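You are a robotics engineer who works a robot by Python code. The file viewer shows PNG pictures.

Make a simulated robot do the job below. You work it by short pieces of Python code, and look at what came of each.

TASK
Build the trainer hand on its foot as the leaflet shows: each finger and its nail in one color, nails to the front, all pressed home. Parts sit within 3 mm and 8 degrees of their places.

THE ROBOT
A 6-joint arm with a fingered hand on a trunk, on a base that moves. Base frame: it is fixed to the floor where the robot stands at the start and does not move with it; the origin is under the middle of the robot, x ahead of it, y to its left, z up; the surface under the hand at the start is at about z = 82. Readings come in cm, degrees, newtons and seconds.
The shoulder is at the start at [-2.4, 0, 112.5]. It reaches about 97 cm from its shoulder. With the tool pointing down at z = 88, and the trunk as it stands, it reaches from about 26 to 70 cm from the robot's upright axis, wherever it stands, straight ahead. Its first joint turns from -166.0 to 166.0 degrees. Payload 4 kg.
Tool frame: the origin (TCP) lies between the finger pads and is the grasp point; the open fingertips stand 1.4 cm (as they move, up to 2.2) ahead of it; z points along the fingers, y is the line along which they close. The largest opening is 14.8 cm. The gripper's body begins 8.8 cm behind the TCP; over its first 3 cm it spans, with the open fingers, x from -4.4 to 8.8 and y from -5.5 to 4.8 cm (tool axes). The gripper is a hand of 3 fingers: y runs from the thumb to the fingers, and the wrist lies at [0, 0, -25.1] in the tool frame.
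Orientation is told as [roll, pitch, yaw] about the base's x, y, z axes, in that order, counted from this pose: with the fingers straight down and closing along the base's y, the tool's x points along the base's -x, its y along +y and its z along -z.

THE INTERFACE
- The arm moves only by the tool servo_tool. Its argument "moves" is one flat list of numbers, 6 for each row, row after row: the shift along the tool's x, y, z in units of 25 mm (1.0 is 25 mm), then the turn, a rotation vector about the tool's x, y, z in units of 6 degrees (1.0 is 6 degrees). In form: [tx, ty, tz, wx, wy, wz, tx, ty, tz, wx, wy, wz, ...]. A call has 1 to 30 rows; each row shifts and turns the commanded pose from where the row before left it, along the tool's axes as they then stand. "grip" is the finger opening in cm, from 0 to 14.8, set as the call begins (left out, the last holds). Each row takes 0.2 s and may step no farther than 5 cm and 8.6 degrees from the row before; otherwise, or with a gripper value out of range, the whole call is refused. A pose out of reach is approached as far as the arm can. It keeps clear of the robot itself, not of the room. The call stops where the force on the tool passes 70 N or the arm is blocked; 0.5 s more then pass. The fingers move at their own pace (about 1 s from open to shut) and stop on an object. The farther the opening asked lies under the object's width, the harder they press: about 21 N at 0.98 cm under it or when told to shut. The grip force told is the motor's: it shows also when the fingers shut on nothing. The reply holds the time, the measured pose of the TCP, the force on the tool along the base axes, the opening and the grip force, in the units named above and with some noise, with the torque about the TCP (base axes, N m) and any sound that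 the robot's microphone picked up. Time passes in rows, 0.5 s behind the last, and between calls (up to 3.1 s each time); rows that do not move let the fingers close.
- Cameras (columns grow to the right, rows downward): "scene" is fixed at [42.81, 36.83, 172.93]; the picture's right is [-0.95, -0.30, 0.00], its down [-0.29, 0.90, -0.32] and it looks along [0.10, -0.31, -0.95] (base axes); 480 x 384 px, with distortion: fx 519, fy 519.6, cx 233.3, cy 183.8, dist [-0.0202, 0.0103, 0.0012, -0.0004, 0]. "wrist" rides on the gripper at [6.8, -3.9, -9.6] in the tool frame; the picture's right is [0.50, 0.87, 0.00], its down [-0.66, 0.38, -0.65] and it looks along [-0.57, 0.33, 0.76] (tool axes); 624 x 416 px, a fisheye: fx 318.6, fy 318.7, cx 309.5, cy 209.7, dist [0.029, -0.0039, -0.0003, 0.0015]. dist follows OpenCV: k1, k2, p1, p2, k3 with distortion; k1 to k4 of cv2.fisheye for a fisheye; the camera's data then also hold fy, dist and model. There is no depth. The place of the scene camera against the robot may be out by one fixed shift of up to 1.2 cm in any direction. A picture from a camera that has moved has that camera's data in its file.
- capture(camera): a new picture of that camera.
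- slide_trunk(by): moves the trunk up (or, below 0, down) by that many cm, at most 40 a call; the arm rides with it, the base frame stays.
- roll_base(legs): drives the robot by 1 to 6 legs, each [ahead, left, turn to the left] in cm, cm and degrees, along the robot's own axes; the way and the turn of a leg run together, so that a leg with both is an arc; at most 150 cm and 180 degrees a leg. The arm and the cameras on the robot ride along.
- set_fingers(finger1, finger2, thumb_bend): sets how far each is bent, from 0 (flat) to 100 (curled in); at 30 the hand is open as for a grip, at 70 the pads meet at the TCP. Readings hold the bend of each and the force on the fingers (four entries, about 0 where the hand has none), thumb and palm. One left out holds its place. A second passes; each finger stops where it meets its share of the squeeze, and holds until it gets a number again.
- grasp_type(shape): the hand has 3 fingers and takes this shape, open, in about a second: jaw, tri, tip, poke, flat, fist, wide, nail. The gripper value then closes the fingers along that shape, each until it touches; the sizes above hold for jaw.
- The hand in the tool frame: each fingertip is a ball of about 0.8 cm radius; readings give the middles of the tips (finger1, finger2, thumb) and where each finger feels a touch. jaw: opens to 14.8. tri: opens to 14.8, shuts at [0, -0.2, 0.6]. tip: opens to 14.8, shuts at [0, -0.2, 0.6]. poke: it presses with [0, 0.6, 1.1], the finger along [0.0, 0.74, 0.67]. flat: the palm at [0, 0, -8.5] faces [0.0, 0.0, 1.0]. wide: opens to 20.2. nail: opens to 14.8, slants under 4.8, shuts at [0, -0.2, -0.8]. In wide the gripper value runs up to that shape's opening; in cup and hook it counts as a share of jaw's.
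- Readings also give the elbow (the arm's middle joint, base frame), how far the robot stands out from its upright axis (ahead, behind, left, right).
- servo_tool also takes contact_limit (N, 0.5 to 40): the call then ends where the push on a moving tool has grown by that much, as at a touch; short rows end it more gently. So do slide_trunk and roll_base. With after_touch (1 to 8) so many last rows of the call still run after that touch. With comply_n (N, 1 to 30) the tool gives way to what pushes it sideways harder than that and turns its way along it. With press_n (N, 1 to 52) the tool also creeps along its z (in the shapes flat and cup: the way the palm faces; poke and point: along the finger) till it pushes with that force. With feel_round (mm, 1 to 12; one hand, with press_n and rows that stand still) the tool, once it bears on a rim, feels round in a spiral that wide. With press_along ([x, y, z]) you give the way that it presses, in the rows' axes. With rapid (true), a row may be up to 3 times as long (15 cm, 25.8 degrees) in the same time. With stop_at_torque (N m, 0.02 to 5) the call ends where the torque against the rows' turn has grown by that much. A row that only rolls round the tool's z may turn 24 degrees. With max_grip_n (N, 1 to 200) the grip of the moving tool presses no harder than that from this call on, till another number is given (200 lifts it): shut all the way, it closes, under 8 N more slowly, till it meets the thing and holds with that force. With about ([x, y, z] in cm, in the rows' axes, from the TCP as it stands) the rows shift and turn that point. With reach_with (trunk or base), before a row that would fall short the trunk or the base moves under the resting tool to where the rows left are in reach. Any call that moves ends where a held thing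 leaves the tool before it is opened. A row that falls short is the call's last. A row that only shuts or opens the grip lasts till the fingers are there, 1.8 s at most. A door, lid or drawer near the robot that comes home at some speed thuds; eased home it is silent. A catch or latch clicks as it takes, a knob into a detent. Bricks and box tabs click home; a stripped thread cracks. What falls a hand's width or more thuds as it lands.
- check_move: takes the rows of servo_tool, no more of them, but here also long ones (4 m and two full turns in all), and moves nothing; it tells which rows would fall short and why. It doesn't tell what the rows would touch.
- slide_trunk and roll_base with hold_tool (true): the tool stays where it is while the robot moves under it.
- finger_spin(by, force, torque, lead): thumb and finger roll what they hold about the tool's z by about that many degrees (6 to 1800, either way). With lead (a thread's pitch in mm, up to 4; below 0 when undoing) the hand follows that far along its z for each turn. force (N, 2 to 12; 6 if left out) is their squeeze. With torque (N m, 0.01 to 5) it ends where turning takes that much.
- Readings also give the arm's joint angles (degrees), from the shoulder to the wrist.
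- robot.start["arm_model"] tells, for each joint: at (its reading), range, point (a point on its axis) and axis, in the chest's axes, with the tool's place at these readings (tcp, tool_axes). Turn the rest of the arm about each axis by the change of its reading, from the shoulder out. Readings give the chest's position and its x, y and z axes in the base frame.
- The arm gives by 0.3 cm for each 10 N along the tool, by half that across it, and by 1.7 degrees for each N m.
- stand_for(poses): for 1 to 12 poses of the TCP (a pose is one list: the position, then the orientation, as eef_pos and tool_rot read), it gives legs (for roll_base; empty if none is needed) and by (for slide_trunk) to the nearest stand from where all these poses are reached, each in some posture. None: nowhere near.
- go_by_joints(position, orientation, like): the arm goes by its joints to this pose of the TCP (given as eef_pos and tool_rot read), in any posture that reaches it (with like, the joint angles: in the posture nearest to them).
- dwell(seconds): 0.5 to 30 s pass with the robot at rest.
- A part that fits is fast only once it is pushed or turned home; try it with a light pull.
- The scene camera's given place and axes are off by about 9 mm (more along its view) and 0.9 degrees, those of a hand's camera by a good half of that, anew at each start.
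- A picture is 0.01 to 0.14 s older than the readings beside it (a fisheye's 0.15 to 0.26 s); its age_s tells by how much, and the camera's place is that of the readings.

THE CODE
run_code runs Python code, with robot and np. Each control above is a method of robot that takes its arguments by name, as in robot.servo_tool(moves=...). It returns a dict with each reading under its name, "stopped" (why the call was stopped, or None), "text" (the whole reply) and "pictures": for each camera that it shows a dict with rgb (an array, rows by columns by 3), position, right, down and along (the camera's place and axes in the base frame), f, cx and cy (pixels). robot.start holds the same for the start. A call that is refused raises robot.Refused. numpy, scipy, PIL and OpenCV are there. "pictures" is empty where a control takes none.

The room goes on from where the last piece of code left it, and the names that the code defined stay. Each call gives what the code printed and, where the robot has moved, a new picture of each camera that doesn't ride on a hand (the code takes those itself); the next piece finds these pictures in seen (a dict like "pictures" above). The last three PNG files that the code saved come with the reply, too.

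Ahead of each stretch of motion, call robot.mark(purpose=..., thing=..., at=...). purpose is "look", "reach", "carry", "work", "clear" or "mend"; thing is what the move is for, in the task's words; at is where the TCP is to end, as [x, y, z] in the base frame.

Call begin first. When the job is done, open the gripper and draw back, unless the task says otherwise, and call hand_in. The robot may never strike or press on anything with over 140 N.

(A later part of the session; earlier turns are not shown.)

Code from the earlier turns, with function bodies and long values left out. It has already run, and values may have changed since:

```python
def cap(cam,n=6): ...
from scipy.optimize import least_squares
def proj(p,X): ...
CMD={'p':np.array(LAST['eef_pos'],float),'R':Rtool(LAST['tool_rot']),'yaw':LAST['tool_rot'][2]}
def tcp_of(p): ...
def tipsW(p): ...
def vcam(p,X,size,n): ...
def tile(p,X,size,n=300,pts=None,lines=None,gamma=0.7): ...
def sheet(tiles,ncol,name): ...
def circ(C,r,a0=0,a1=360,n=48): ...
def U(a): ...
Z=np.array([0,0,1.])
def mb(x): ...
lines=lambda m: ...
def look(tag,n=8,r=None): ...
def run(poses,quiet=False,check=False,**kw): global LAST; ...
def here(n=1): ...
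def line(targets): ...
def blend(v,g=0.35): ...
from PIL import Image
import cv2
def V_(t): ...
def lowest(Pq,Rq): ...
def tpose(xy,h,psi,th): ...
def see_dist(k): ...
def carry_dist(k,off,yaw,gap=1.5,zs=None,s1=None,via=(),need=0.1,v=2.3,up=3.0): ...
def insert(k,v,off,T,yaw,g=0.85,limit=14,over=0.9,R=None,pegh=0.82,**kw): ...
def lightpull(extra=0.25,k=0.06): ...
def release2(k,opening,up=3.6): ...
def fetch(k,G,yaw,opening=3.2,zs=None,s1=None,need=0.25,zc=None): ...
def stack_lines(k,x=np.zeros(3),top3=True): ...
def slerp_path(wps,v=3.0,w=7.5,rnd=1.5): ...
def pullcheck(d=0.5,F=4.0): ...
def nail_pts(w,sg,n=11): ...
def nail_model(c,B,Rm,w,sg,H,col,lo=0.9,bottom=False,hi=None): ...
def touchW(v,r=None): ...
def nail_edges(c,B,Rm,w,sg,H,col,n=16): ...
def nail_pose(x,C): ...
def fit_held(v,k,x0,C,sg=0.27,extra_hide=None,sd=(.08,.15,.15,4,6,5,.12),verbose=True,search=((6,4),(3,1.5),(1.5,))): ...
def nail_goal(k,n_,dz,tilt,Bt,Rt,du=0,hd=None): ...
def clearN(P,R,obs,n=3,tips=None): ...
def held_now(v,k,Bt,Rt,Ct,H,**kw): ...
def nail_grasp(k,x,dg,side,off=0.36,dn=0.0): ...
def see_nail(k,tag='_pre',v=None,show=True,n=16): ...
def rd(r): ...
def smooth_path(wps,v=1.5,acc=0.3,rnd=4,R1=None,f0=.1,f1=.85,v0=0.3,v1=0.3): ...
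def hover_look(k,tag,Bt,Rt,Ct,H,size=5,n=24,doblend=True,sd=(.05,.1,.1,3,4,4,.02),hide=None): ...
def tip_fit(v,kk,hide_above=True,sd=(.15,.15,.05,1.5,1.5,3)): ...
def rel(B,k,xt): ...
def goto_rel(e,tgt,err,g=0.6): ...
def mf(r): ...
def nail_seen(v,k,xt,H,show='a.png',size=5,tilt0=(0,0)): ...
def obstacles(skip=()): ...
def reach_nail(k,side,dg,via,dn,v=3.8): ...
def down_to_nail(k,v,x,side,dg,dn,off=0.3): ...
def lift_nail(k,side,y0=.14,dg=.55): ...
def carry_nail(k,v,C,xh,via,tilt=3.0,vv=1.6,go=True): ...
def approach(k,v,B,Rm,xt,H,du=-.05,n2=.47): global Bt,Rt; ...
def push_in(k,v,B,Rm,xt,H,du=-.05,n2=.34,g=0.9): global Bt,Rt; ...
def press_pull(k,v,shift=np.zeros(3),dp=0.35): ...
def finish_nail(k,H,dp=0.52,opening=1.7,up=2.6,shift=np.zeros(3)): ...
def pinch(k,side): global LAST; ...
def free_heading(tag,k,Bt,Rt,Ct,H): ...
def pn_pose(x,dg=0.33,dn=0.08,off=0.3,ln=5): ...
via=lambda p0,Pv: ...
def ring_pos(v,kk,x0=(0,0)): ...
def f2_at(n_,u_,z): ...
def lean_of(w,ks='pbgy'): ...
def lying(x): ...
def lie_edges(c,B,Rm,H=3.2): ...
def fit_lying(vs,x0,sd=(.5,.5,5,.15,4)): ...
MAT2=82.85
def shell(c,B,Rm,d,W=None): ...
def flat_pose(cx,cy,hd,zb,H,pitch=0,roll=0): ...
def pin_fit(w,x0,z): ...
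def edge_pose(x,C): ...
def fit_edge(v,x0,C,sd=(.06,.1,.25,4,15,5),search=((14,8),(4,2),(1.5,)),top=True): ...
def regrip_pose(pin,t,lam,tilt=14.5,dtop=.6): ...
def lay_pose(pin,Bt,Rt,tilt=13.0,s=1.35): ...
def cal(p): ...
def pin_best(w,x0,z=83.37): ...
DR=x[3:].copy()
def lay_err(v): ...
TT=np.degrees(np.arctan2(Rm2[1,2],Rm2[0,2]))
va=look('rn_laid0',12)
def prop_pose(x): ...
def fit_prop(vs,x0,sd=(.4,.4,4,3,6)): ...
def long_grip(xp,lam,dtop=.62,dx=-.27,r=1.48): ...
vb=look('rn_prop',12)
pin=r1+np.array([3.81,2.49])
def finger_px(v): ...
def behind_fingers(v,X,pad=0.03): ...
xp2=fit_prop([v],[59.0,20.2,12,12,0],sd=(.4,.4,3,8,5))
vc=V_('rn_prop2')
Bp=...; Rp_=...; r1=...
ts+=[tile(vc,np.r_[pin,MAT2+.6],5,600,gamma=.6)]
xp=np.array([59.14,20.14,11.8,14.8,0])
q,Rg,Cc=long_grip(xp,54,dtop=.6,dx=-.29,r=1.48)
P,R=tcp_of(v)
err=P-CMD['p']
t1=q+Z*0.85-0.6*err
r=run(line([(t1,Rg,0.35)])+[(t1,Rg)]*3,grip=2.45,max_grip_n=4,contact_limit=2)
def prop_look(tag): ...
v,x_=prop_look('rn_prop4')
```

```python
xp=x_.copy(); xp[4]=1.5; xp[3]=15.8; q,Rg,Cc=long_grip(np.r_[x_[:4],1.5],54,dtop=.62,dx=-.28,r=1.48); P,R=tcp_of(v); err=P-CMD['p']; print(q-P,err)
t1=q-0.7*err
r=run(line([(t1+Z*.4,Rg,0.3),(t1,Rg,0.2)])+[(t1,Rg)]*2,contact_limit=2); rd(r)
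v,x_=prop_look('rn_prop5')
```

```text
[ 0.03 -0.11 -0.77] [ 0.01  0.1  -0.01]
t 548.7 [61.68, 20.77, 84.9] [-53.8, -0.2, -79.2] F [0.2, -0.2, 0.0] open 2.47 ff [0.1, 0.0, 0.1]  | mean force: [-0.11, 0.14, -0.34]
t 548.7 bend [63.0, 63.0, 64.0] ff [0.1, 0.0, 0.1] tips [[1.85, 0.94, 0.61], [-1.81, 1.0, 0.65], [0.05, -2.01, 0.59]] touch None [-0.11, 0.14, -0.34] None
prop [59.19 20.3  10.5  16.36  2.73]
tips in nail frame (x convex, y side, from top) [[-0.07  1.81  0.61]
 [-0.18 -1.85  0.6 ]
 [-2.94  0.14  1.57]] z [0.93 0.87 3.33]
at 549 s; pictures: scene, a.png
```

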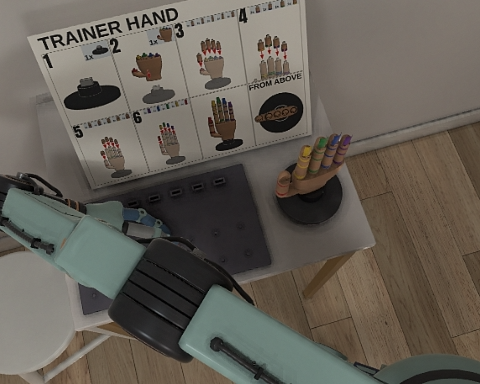

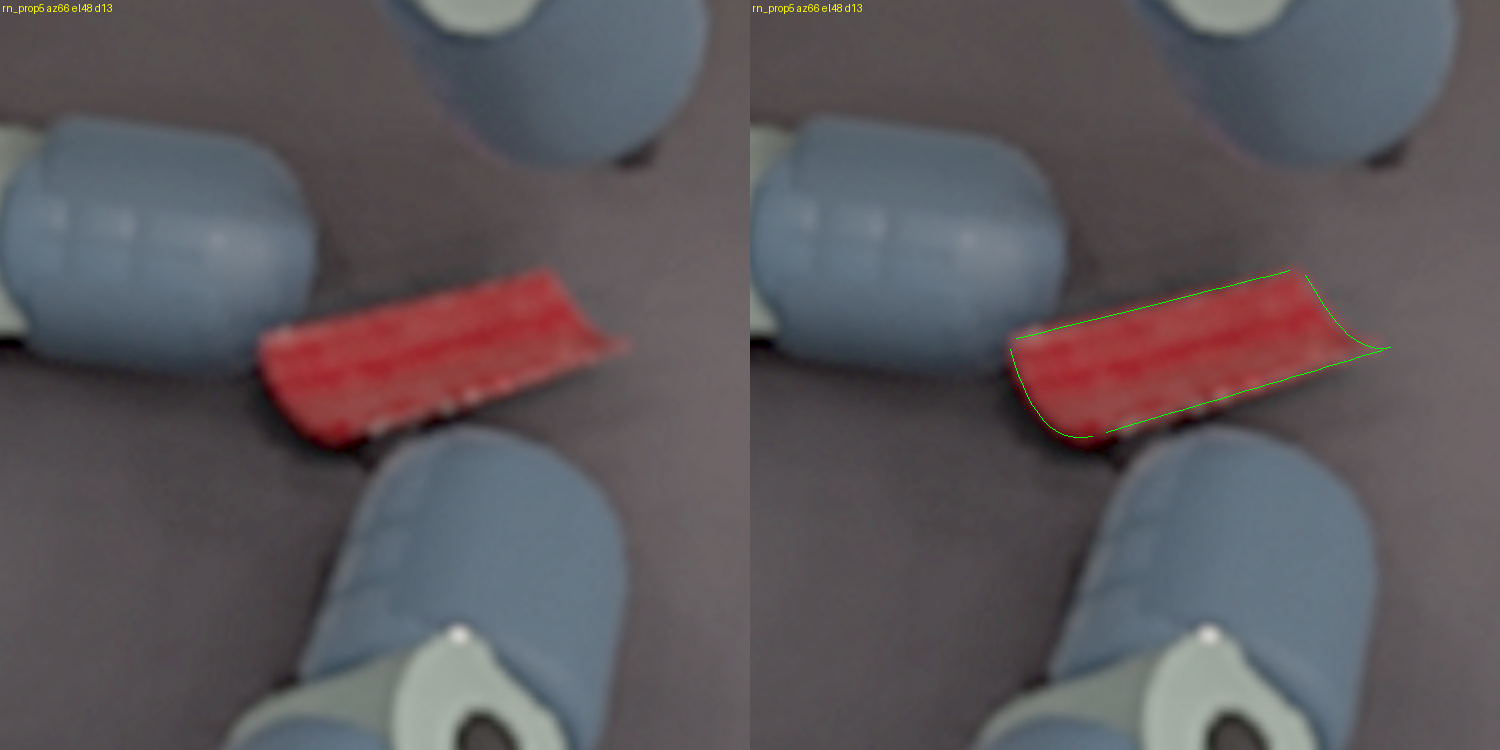

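```python
LAST=r=robot.set_fingers(finger1=68.5,finger2=68.5); rd(r)
r=run(here(2),quiet=True); rd(r)
v,x_=prop_look('rn_long')
TW=touchW(v); Bp,Rm=prop_pose(x_); print((TW-Bp)@Rm)
```

```text
t 550.0 bend [66.0, 66.0, 64.0] ff [0.5, 0.4, 0.0] tips [[1.39, 0.82, 0.65], [-1.3, 0.78, 0.67], [0.05, -2.01, 0.59]] touch [[0.6, 0.84, 0.6], [-0.6, 0.98, 0.57], -] [-0.02, 0.07, -0.31] None
t 550.6 bend [66.0, 66.0, 64.0] ff [0.9, 0.7, 0.0] tips [[1.39, 0.78, 0.75], [-1.22, 0.81, 0.72], [0.05, -2.01, 0.59]] touch [[0.62, 0.68, 0.57], [-0.55, 0.97, 0.74], -] [0.02, -0.08, 0.2] None
prop [59.08 20.3  10.23 16.24  9.65]
tips in nail frame (x convex, y side, from top) [[-0.02  1.36  0.68]
 [-0.43 -1.22  0.62]
 [-2.88  0.48  1.47]] z [0.98 0.98 3.33]
[[-0.3   0.63  2.76]
 [-0.17 -0.58  2.71]]
at 551 s; pictures: scene, a.png
```

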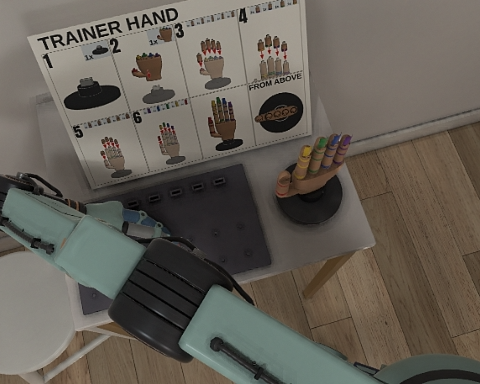

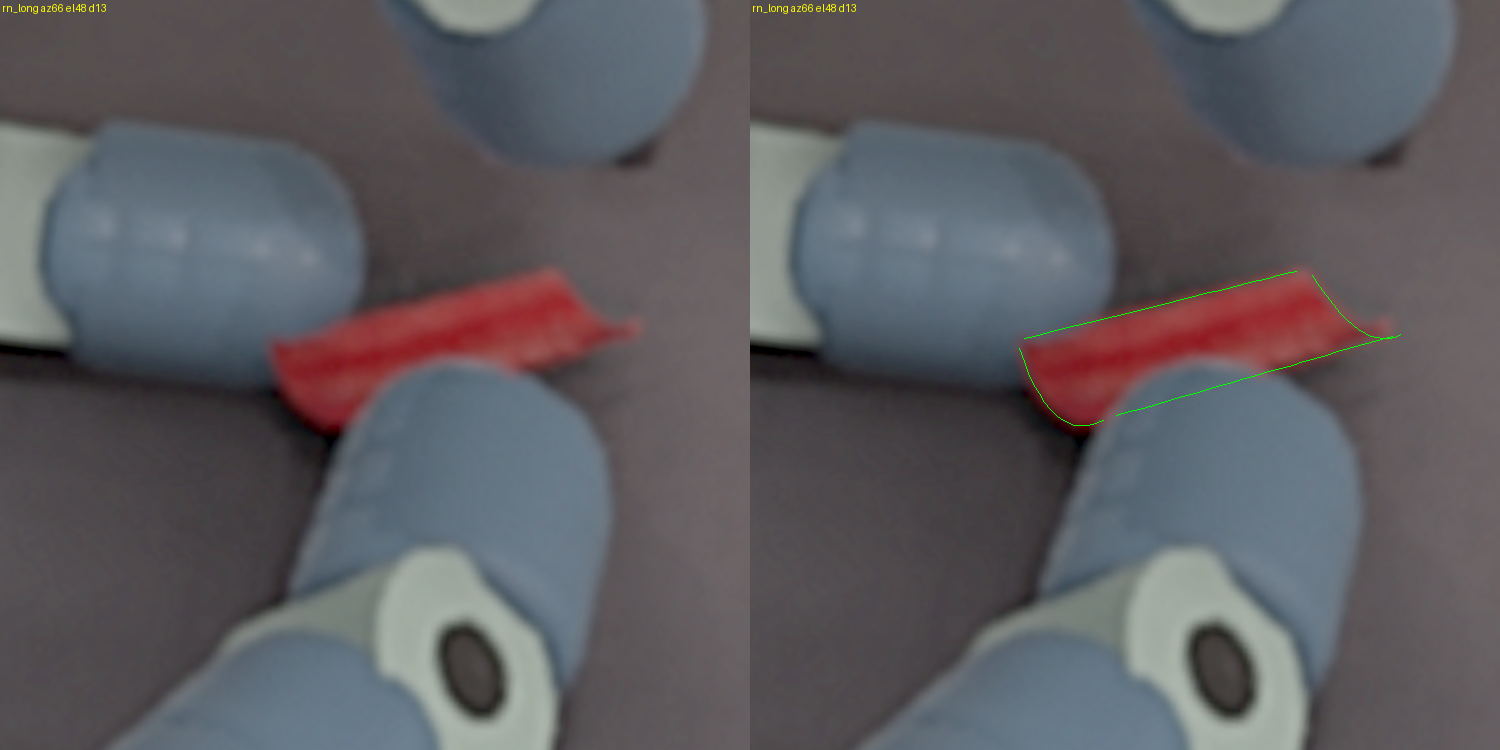

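```python
LAST=r=robot.dwell(seconds=0.6); rd(r)
xp=x_.copy(); vprev=v
v,x_=prop_look('rn_long2')
sheet([tile(w,np.r_[pin,MAT2+.9]-U(TT)*.6,4.5,750,gamma=.6) for w in (vprev,v)],2,'a.png')
```

```text
t 551.2 bend [66.0, 66.0, 64.0] ff [0.9, 0.8, 0.0] tips [[1.39, 0.78, 0.75], [-1.22, 0.81, 0.72], [0.05, -2.01, 0.59]] touch [[0.55, 0.59, 0.6], [-0.65, 1.0, 0.85], -] [-0.06, -0.33, -0.25] None
prop [59.01 20.28 10.43 15.05 15.07]
tips in nail frame (x convex, y side, from top) [[ 0.07  1.36  0.62]
 [-0.59 -1.17  0.56]
 [-2.85  0.75  1.46]] z [0.99 0.99 3.34]
at 551 s; pictures: scene, a.png
```

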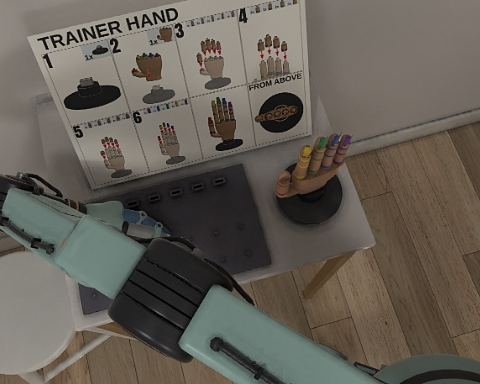

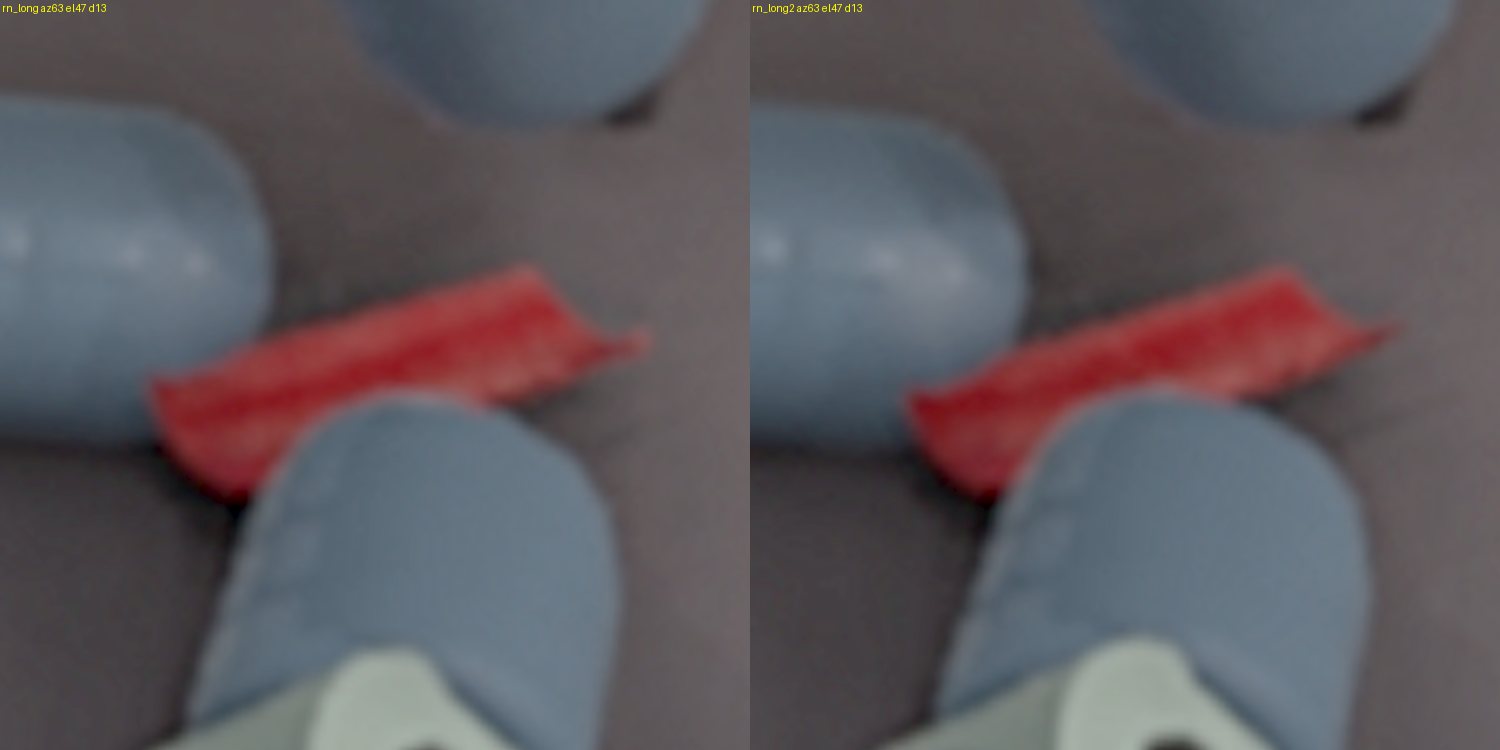

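```python
LAST=r=robot.set_fingers(finger1=71,finger2=71,thumb_bend=68.5); rd(r)
vs=[look('rn_roll0',12)]
LAST=r=robot.dwell(seconds=0.6); rd(r); vs.append(look('rn_roll1',12))
sheet([tile(w,np.r_[pin,MAT2+.9]-U(TT)*.6,5,750,gamma=.6) for w in vs],2,'a.png')
```

```text
t 552.5 bend [67.0, 67.0, 68.0] ff [0.1, 0.0, 0.0] tips [[1.06, 0.65, 0.69], [-1.09, 0.65, 0.67], [-0.01, -1.38, 0.68]] touch None [-0.03, 0.1, 0.26] None
t 553.1 bend [67.0, 67.0, 68.0] ff [0.0, 0.0, 0.1] tips [[1.06, 0.65, 0.69], [-1.09, 0.65, 0.67], [0.0, -1.18, 0.59]] touch None [-0.23, 0.01, -0.1] None
at 553 s; pictures: scene, a.png
```

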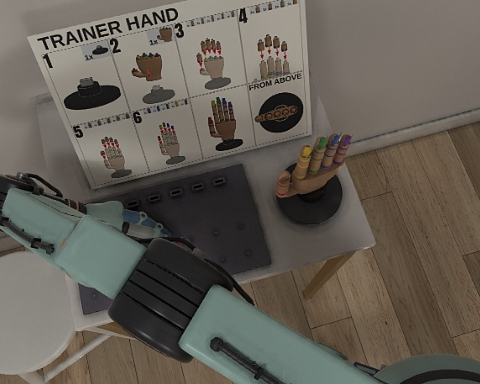

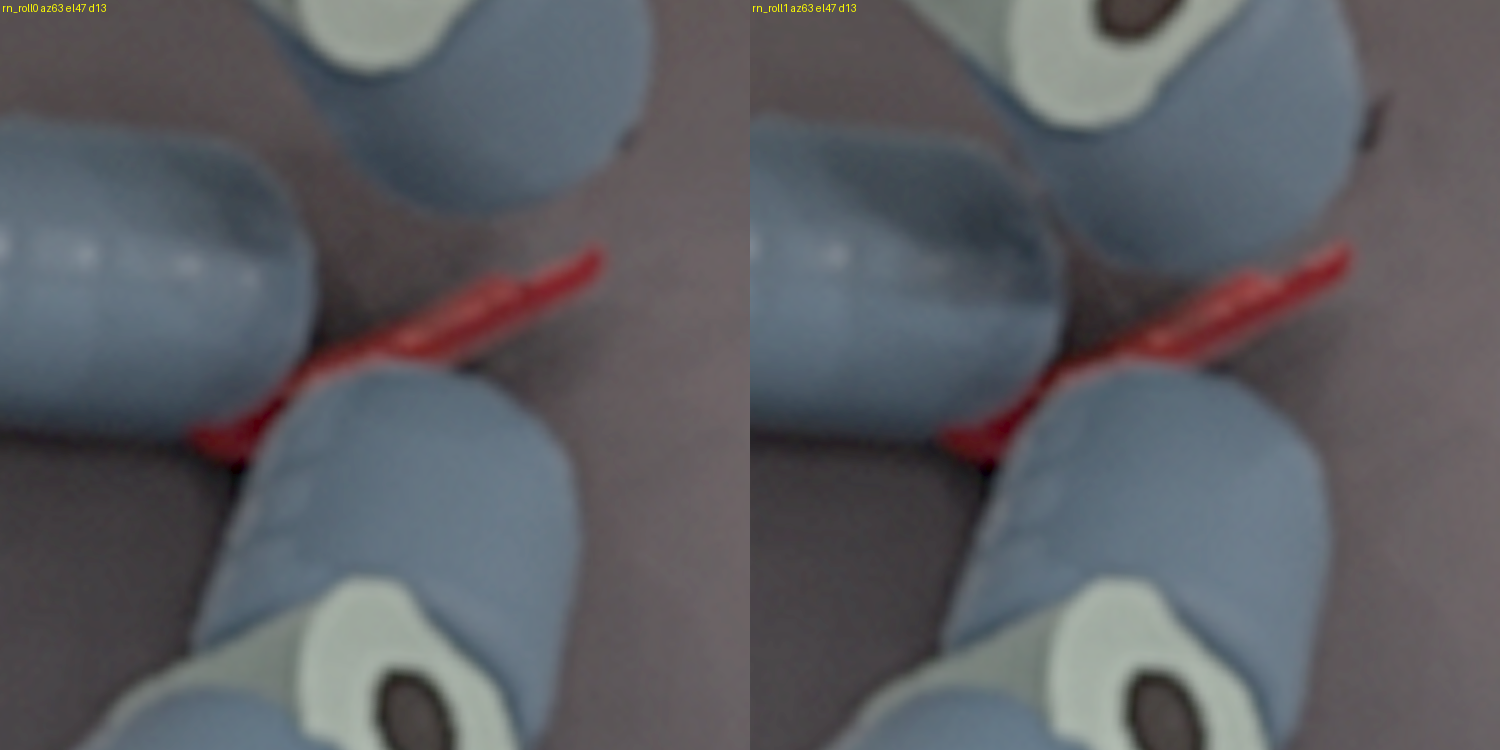

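```python
print(LAST['text'])
v=vs[-1]; c=cal(v); P,R=tcp_of(v); T=tipsW(v)
def free_pose(x):
    _,Rm=edge_pose([0,0,0,x[3]+180,x[4],x[5]],np.zeros(3)); return x[:3],Rm
def pts_fit(v,obsv,x0,sd):
    c=cal(v); x0=np.array(x0,float)
    def res(x):
        B,Rm=free_pose(x); return np.r_[np.concatenate([proj(c,B+Rm@np.array(L))[0]-uv for L,uv in obsv]),(x-x0)/np.array(sd)]
    return least_squares(res,x0).x
ctr=np.r_[pin,MAT2+.9]-U(TT)*.6; vq=vcam(v,ctr,5,750)
def from_tile(px,py):
    d=vq['along']+vq['right']*(px-vq['cx'])/vq['f']+vq['down']*(py-vq['cy'])/vq['f']; return proj(c,vq['position']+d*13)[0]
w2=DR[0]/2
obsv=[([-.34,w2,.14],from_tile(597,247)),([-.34,-w2,.14],from_tile(497,275)),([-.34,-w2,DR[1]],from_tile(190,436))]
xf=pts_fit(v,obsv,[59.0,20.35,83.05,11,14,50],[.3,.3,.08,5,5,20]); print(xf); B,Rm=free_pose(xf); L=(T-B)@Rm; print(np.c_[L[:,:2],DR[1]-L[:,2]])
for nme,pt in (('low edge, lower end',[-.34,-w2,.14]),('low edge, top',[-.34,-w2,DR[1]]),('high edge, top',[-.34,w2,DR[1]]),('centre at grip',[-.17,0,2.7])): X_=B+Rm@pt; print(nme,X_-[0,0,MAT2],'tool',(X_-P)@R)
sheet([tile(v,ctr,5,750,gamma=.6,lines=lines(shell(c,B,Rm,DR))+[circ(np.r_[pin,83.37],.29,0,360,30)])],1,'a.png')
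```

```text
clock: 553.1
eef_pos: [61.68, 20.77, 84.9]
tool_rot: [-53.8, -0.2, -79.2]
contact_force: [0.3, -0.5, 0.2]
mean force: [-0.23, 0.01, -0.1]
ft_torque: [0.0, -0.01, -0.02]
opening: 0.66
grasp_force: 0.0
shape: fingers
bend: [67.0, 67.0, 68.0]
finger forces: [0.0, 0.0, 0.0, 0.1, 0.1, 0.0]
fingertips: [[1.06, 0.65, 0.69], [-1.09, 0.65, 0.67], [0.0, -1.18, 0.59]]
joint angles: [8.4, 70.9, 0.0, 46.5, -18.9, 105.4, -20.3]
elbow: [51.53, 31.68, 116.34]
trunk travel left (down, up): [-27.5, 4.2]
robot x, y, heading: [17.76, 39.42, -4.1]
stands out: [70.4, 27.8, 34.3, 26.0]
chest position: [12.14, 39.78, 112.92]
chest axes: [[0.9886, -0.0717, -0.1322], [0.0723, 0.9974, 0.0], [0.1319, -0.0096, 0.9912]]
stops so far: 1
[58.92 19.94 83.02 18.16 12.44 44.73]
[[ 0.43  0.91  0.36]
 [-1.12 -0.56  0.61]
 [-1.46  1.48  1.13]]
low edge, lower end [59.3  19.35  0.01] tool [-0.88  0.15  3.28]
low edge, top [62.23 20.32  0.69] tool [-0.49  1.4   0.41]
high edge, top [61.78 21.09  1.54] tool [0.35 0.54 0.15]
centre at grip [61.44 20.64  0.87] tool [-0.02  0.83  0.88]
at 553 s; pictures: a.png
```

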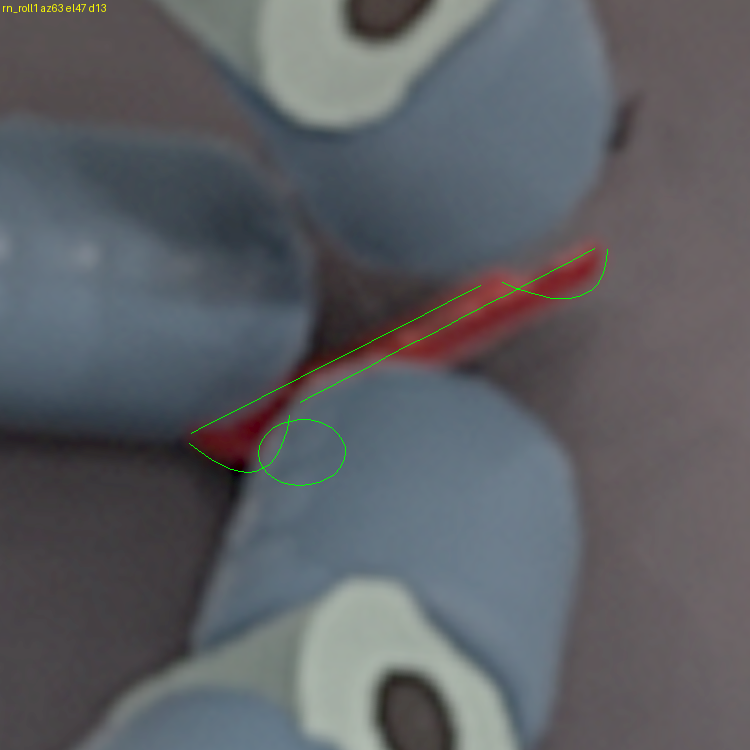

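```python
LAST=r=robot.set_fingers(finger1=71,finger2=71); rd(r)
vs=[look('rn_roll2',12)]
LAST=r=robot.dwell(seconds=0.5); rd(r); vs.append(look('rn_roll3',20))
sheet([tile(w,ctr,5,750,gamma=.6) for w in vs],2,'a.png')
```

```text
t 554.2 bend [70.0, 70.0, 68.0] ff [2.4, 2.5, 0.0] tips [[0.7, 0.45, 0.66], [-0.63, 0.28, 0.52], [0.0, -1.18, 0.59]] touch [[-0.04, 0.56, 0.56], [-0.18, 0.49, 0.59], -] [-0.01, 0.11, -0.07] None
t 554.7 bend [70.0, 70.0, 68.0] ff [2.5, 2.6, 0.0] tips [[0.7, 0.45, 0.66], [-0.63, 0.28, 0.52], [0.0, -1.18, 0.59]] touch [[0.02, 0.44, 0.56], [-0.09, 0.59, 0.66], -] [-0.19, -0.24, -0.44] None
at 555 s; pictures: scene, a.png
```

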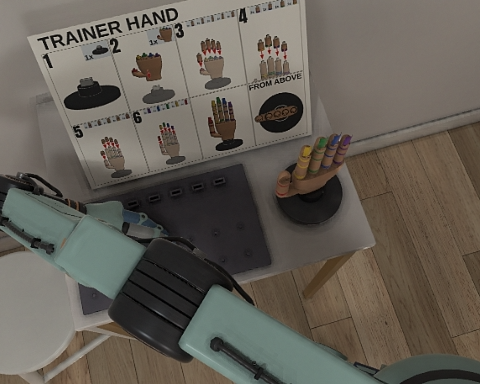

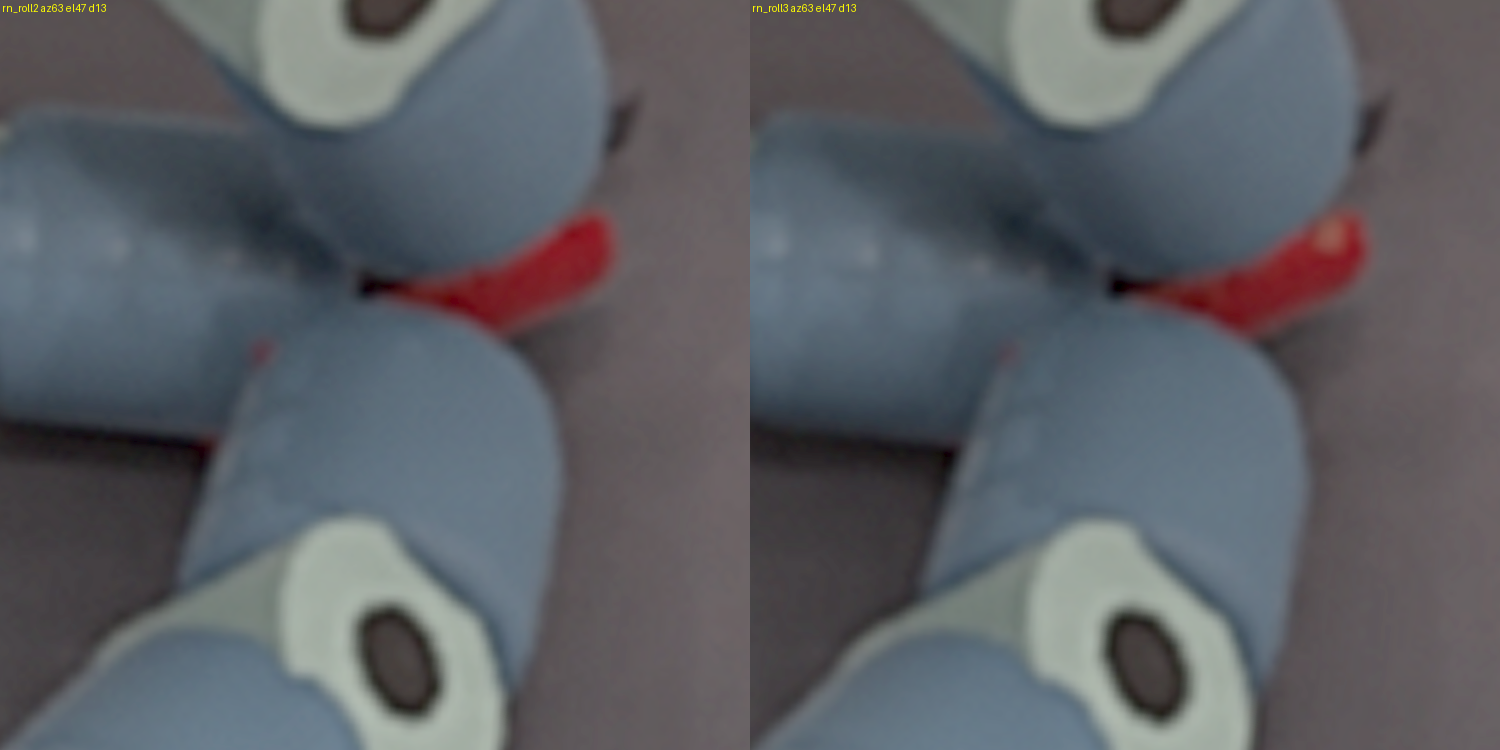

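```python
import inspect
v=look('rn_hold0')
P,R=tcp_of(v); print(P,R); print(tipsW(v)); print(CMD)
print(LAST['text'])
X=tipsW(v)[:2].mean(0)
sheet([tile(v,X+np.array([-0.7,-0.2,-0.6]),6,700),tile(V_('rn_roll3'),X+np.array([-0.7,-0.2,-0.6]),6,700)],2,'a.png')
Image.fromarray(v['rgb'].astype(np.uint8)).resize((1248,832)).save('b.png')
s=cap('scene',8); Image.fromarray(s['rgb'].astype(np.uint8)).resize((1440,1152),Image.BICUBIC).save('c.png')
```

```text
[61.65 20.7  84.92] [[-0.19  0.58 -0.79]
 [ 0.98  0.11 -0.15]
 [-0.   -0.81 -0.59]]
[[61.26 21.34 84.16]
 [61.52 20.04 84.38]
 [60.5  20.49 85.52]]
{'p': array([61.68, 20.67, 84.85]), 'R': array([[-0.19,  0.58, -0.79],
       [ 0.98,  0.11, -0.15],
       [ 0.  , -0.81, -0.59]]), 'yaw': np.float64(-79.12145683803371)}
clock: 554.7
eef_pos: [61.68, 20.76, 84.91]
tool_rot: [-53.8, -0.2, -79.2]
contact_force: [0.3, -0.7, -0.6]
mean force: [-0.19, -0.24, -0.44]
ft_torque: [0.02, -0.02, 0.0]
opening: 0.29
grasp_force: 2.6
shape: fingers
bend: [70.0, 70.0, 68.0]
finger forces: [2.5, 2.6, 0.1, 0.0, 0.0, 0.1]
fingertips: [[0.7, 0.45, 0.66], [-0.63, 0.28, 0.52], [0.0, -1.18, 0.59]]
touch: [[0.02, 0.44, 0.56], [-0.09, 0.59, 0.66], -]
joint angles: [8.4, 70.9, 0.0, 46.5, -18.9, 105.4, -20.3]
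elbow: [51.53, 31.68, 116.34]
trunk travel left (down, up): [-27.5, 4.2]
robot x, y, heading: [17.76, 39.42, -4.1]
stands out: [70.4, 27.8, 34.3, 26.0]
chest position: [12.14, 39.78, 112.92]
chest axes: [[0.9886, -0.0717, -0.1322], [0.0723, 0.9974, 0.0], [0.1319, -0.0096, 0.9912]]
stops so far: 1
at 555 s; pictures: a.png, b.png, c.png
```

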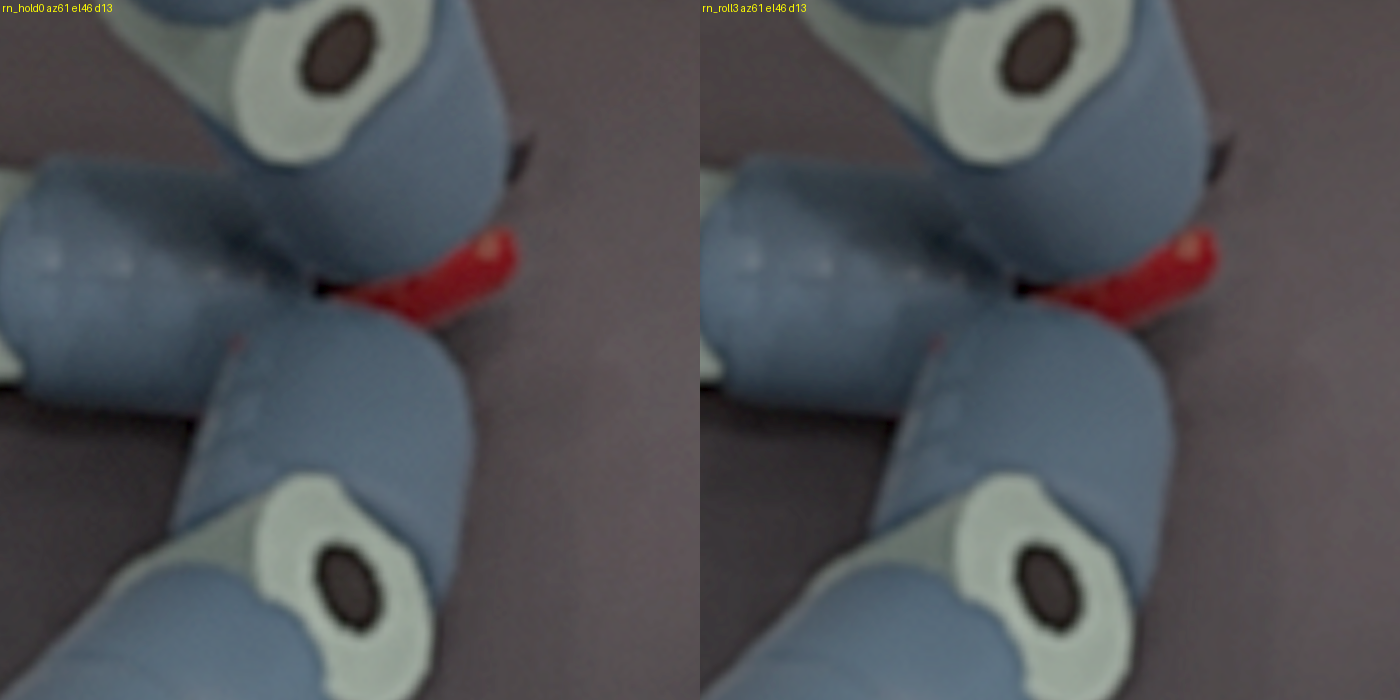

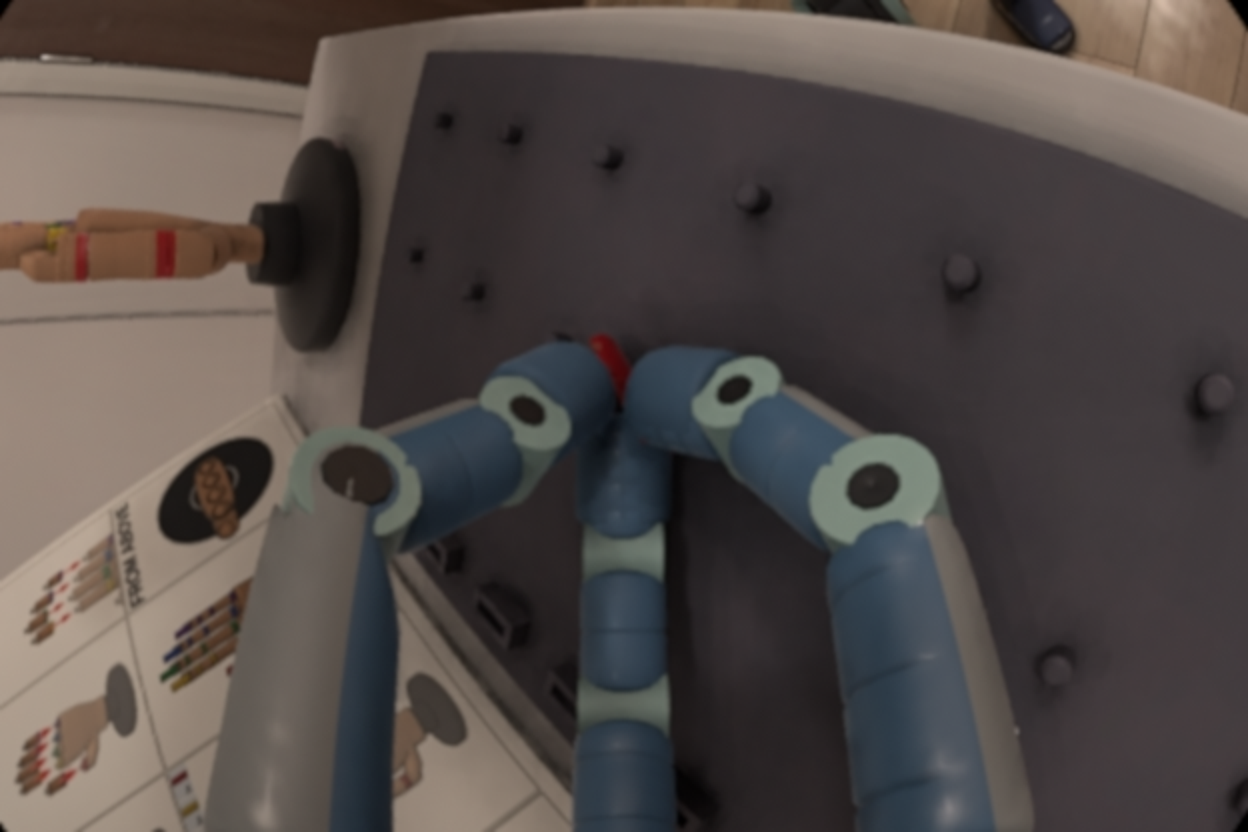

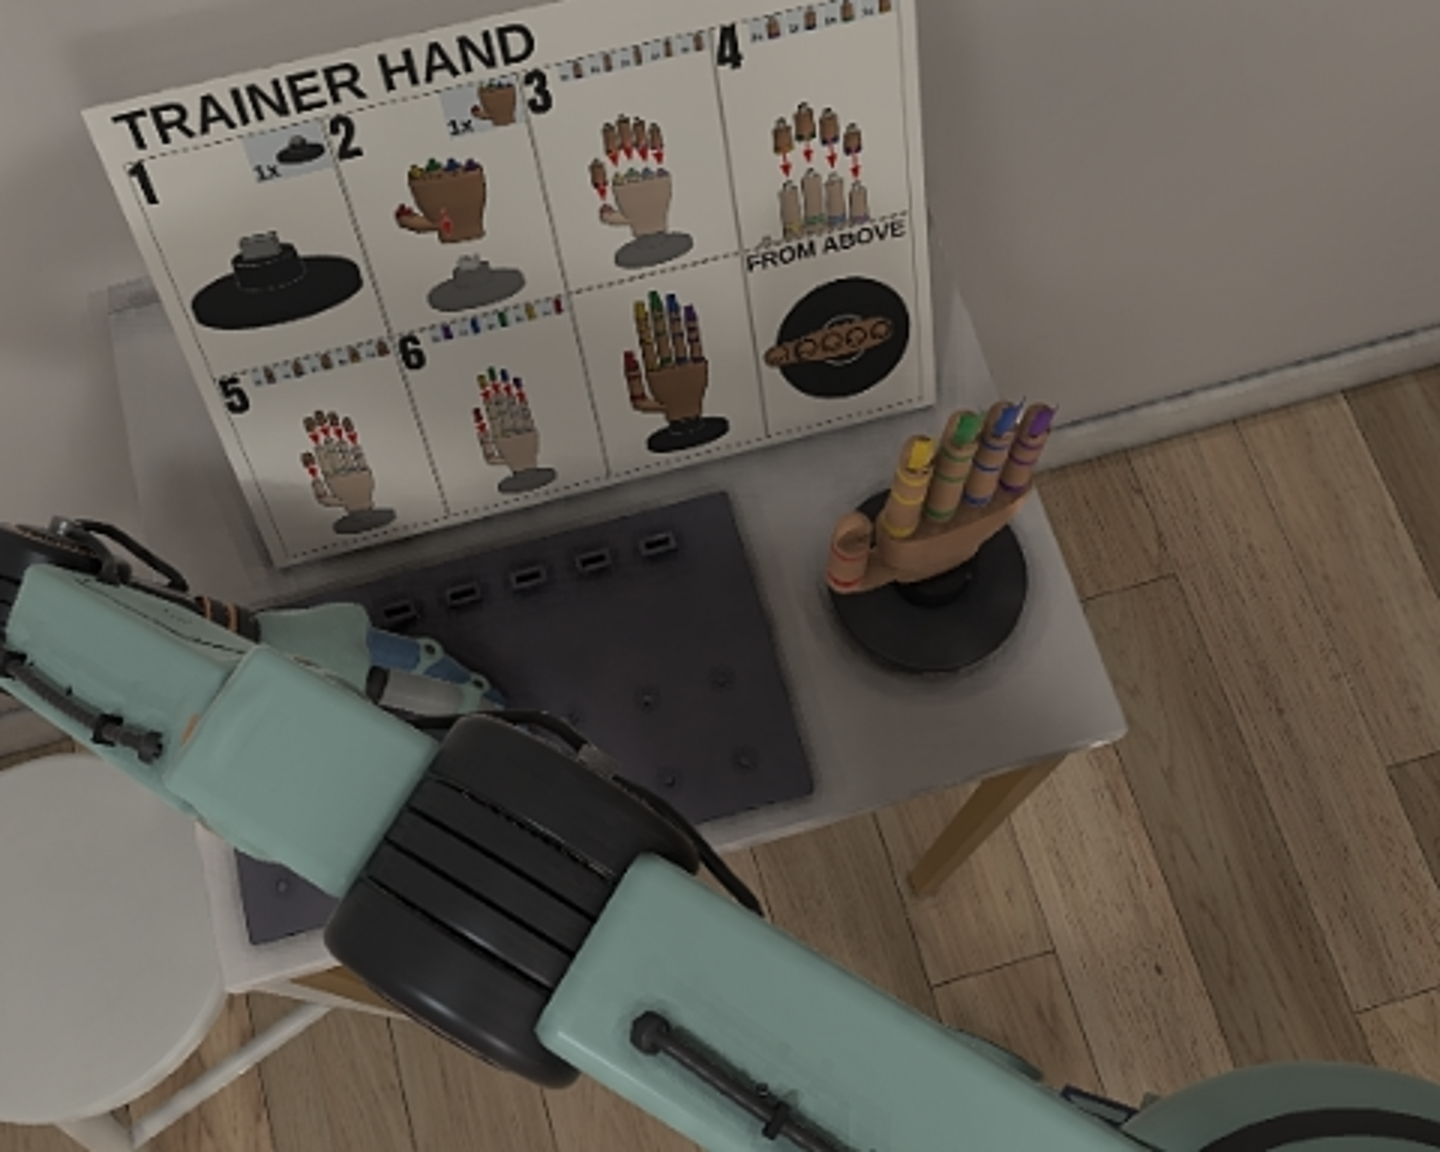

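```python
v=look('rn_hold0',32); X=np.array([60.5,20.5,83.7])
sheet([tile(V_(t),X,5,480,gamma=.55) for t in ['rn_prop5','rn_long','rn_long2','rn_roll0','rn_roll1','rn_hold0']],3,'a.png')
for t in ['rn_prop5','rn_long','rn_long2','rn_roll0','rn_roll1','rn_roll2','rn_roll3']:
    w=V_(t); print(t,tcp_of(w)[0],tipsW(w).round(2).tolist(),w['read'].get('bend'),w['read'].get('finger forces'))
sheet([tile(v,X,3.5,1000,gamma=.5)],1,'b.png')
```

```text
rn_prop5 [61.65 20.72 84.91] [[61.36, 22.54, 83.78], [62.06, 18.95, 83.72], [60.01, 20.45, 86.18]] [63.0, 63.0, 64.0] [0.1, 0.0, 0.1, 0.1, 0.1, 0.0]
rn_long [61.65 20.71 84.91] [[61.25, 22.05, 83.83], [61.78, 19.49, 83.83], [60.01, 20.45, 86.18]] [66.0, 66.0, 64.0] [0.9, 0.7, 0.1, 0.0, 0.0, 0.0]
rn_long2 [61.65 20.71 84.92] [[61.25, 22.05, 83.84], [61.78, 19.49, 83.84], [60.01, 20.45, 86.19]] [66.0, 66.0, 64.0] [0.9, 0.8, 0.1, 0.0, 0.0, 0.0]
rn_roll0 [61.65 20.71 84.91] [[61.28, 21.72, 83.98], [61.7, 19.61, 84.0], [60.31, 20.45, 85.63]] [67.0, 67.0, 68.0] [0.1, 0.0, 0.0, 0.0, 0.0, 0.0]
rn_roll1 [61.65 20.71 84.91] [[61.28, 21.72, 83.98], [61.7, 19.61, 83.99], [60.5, 20.49, 85.51]] [67.0, 67.0, 68.0] [0.0, 0.0, 0.0, 0.1, 0.1, 0.0]
rn_roll2 [61.65 20.71 84.92] [[61.26, 21.34, 84.16], [61.52, 20.04, 84.38], [60.5, 20.49, 85.52]] [70.0, 70.0, 68.0] [2.4, 2.5, 0.0, 0.0, 0.0, 0.0]
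rn_roll3 [61.65 20.7  84.92] [[61.26, 21.34, 84.16], [61.52, 20.04, 84.38], [60.5, 20.49, 85.52]] [70.0, 70.0, 68.0] [2.5, 2.6, 0.1, 0.0, 0.0, 0.1]
at 555 s; pictures: a.png, b.png
```

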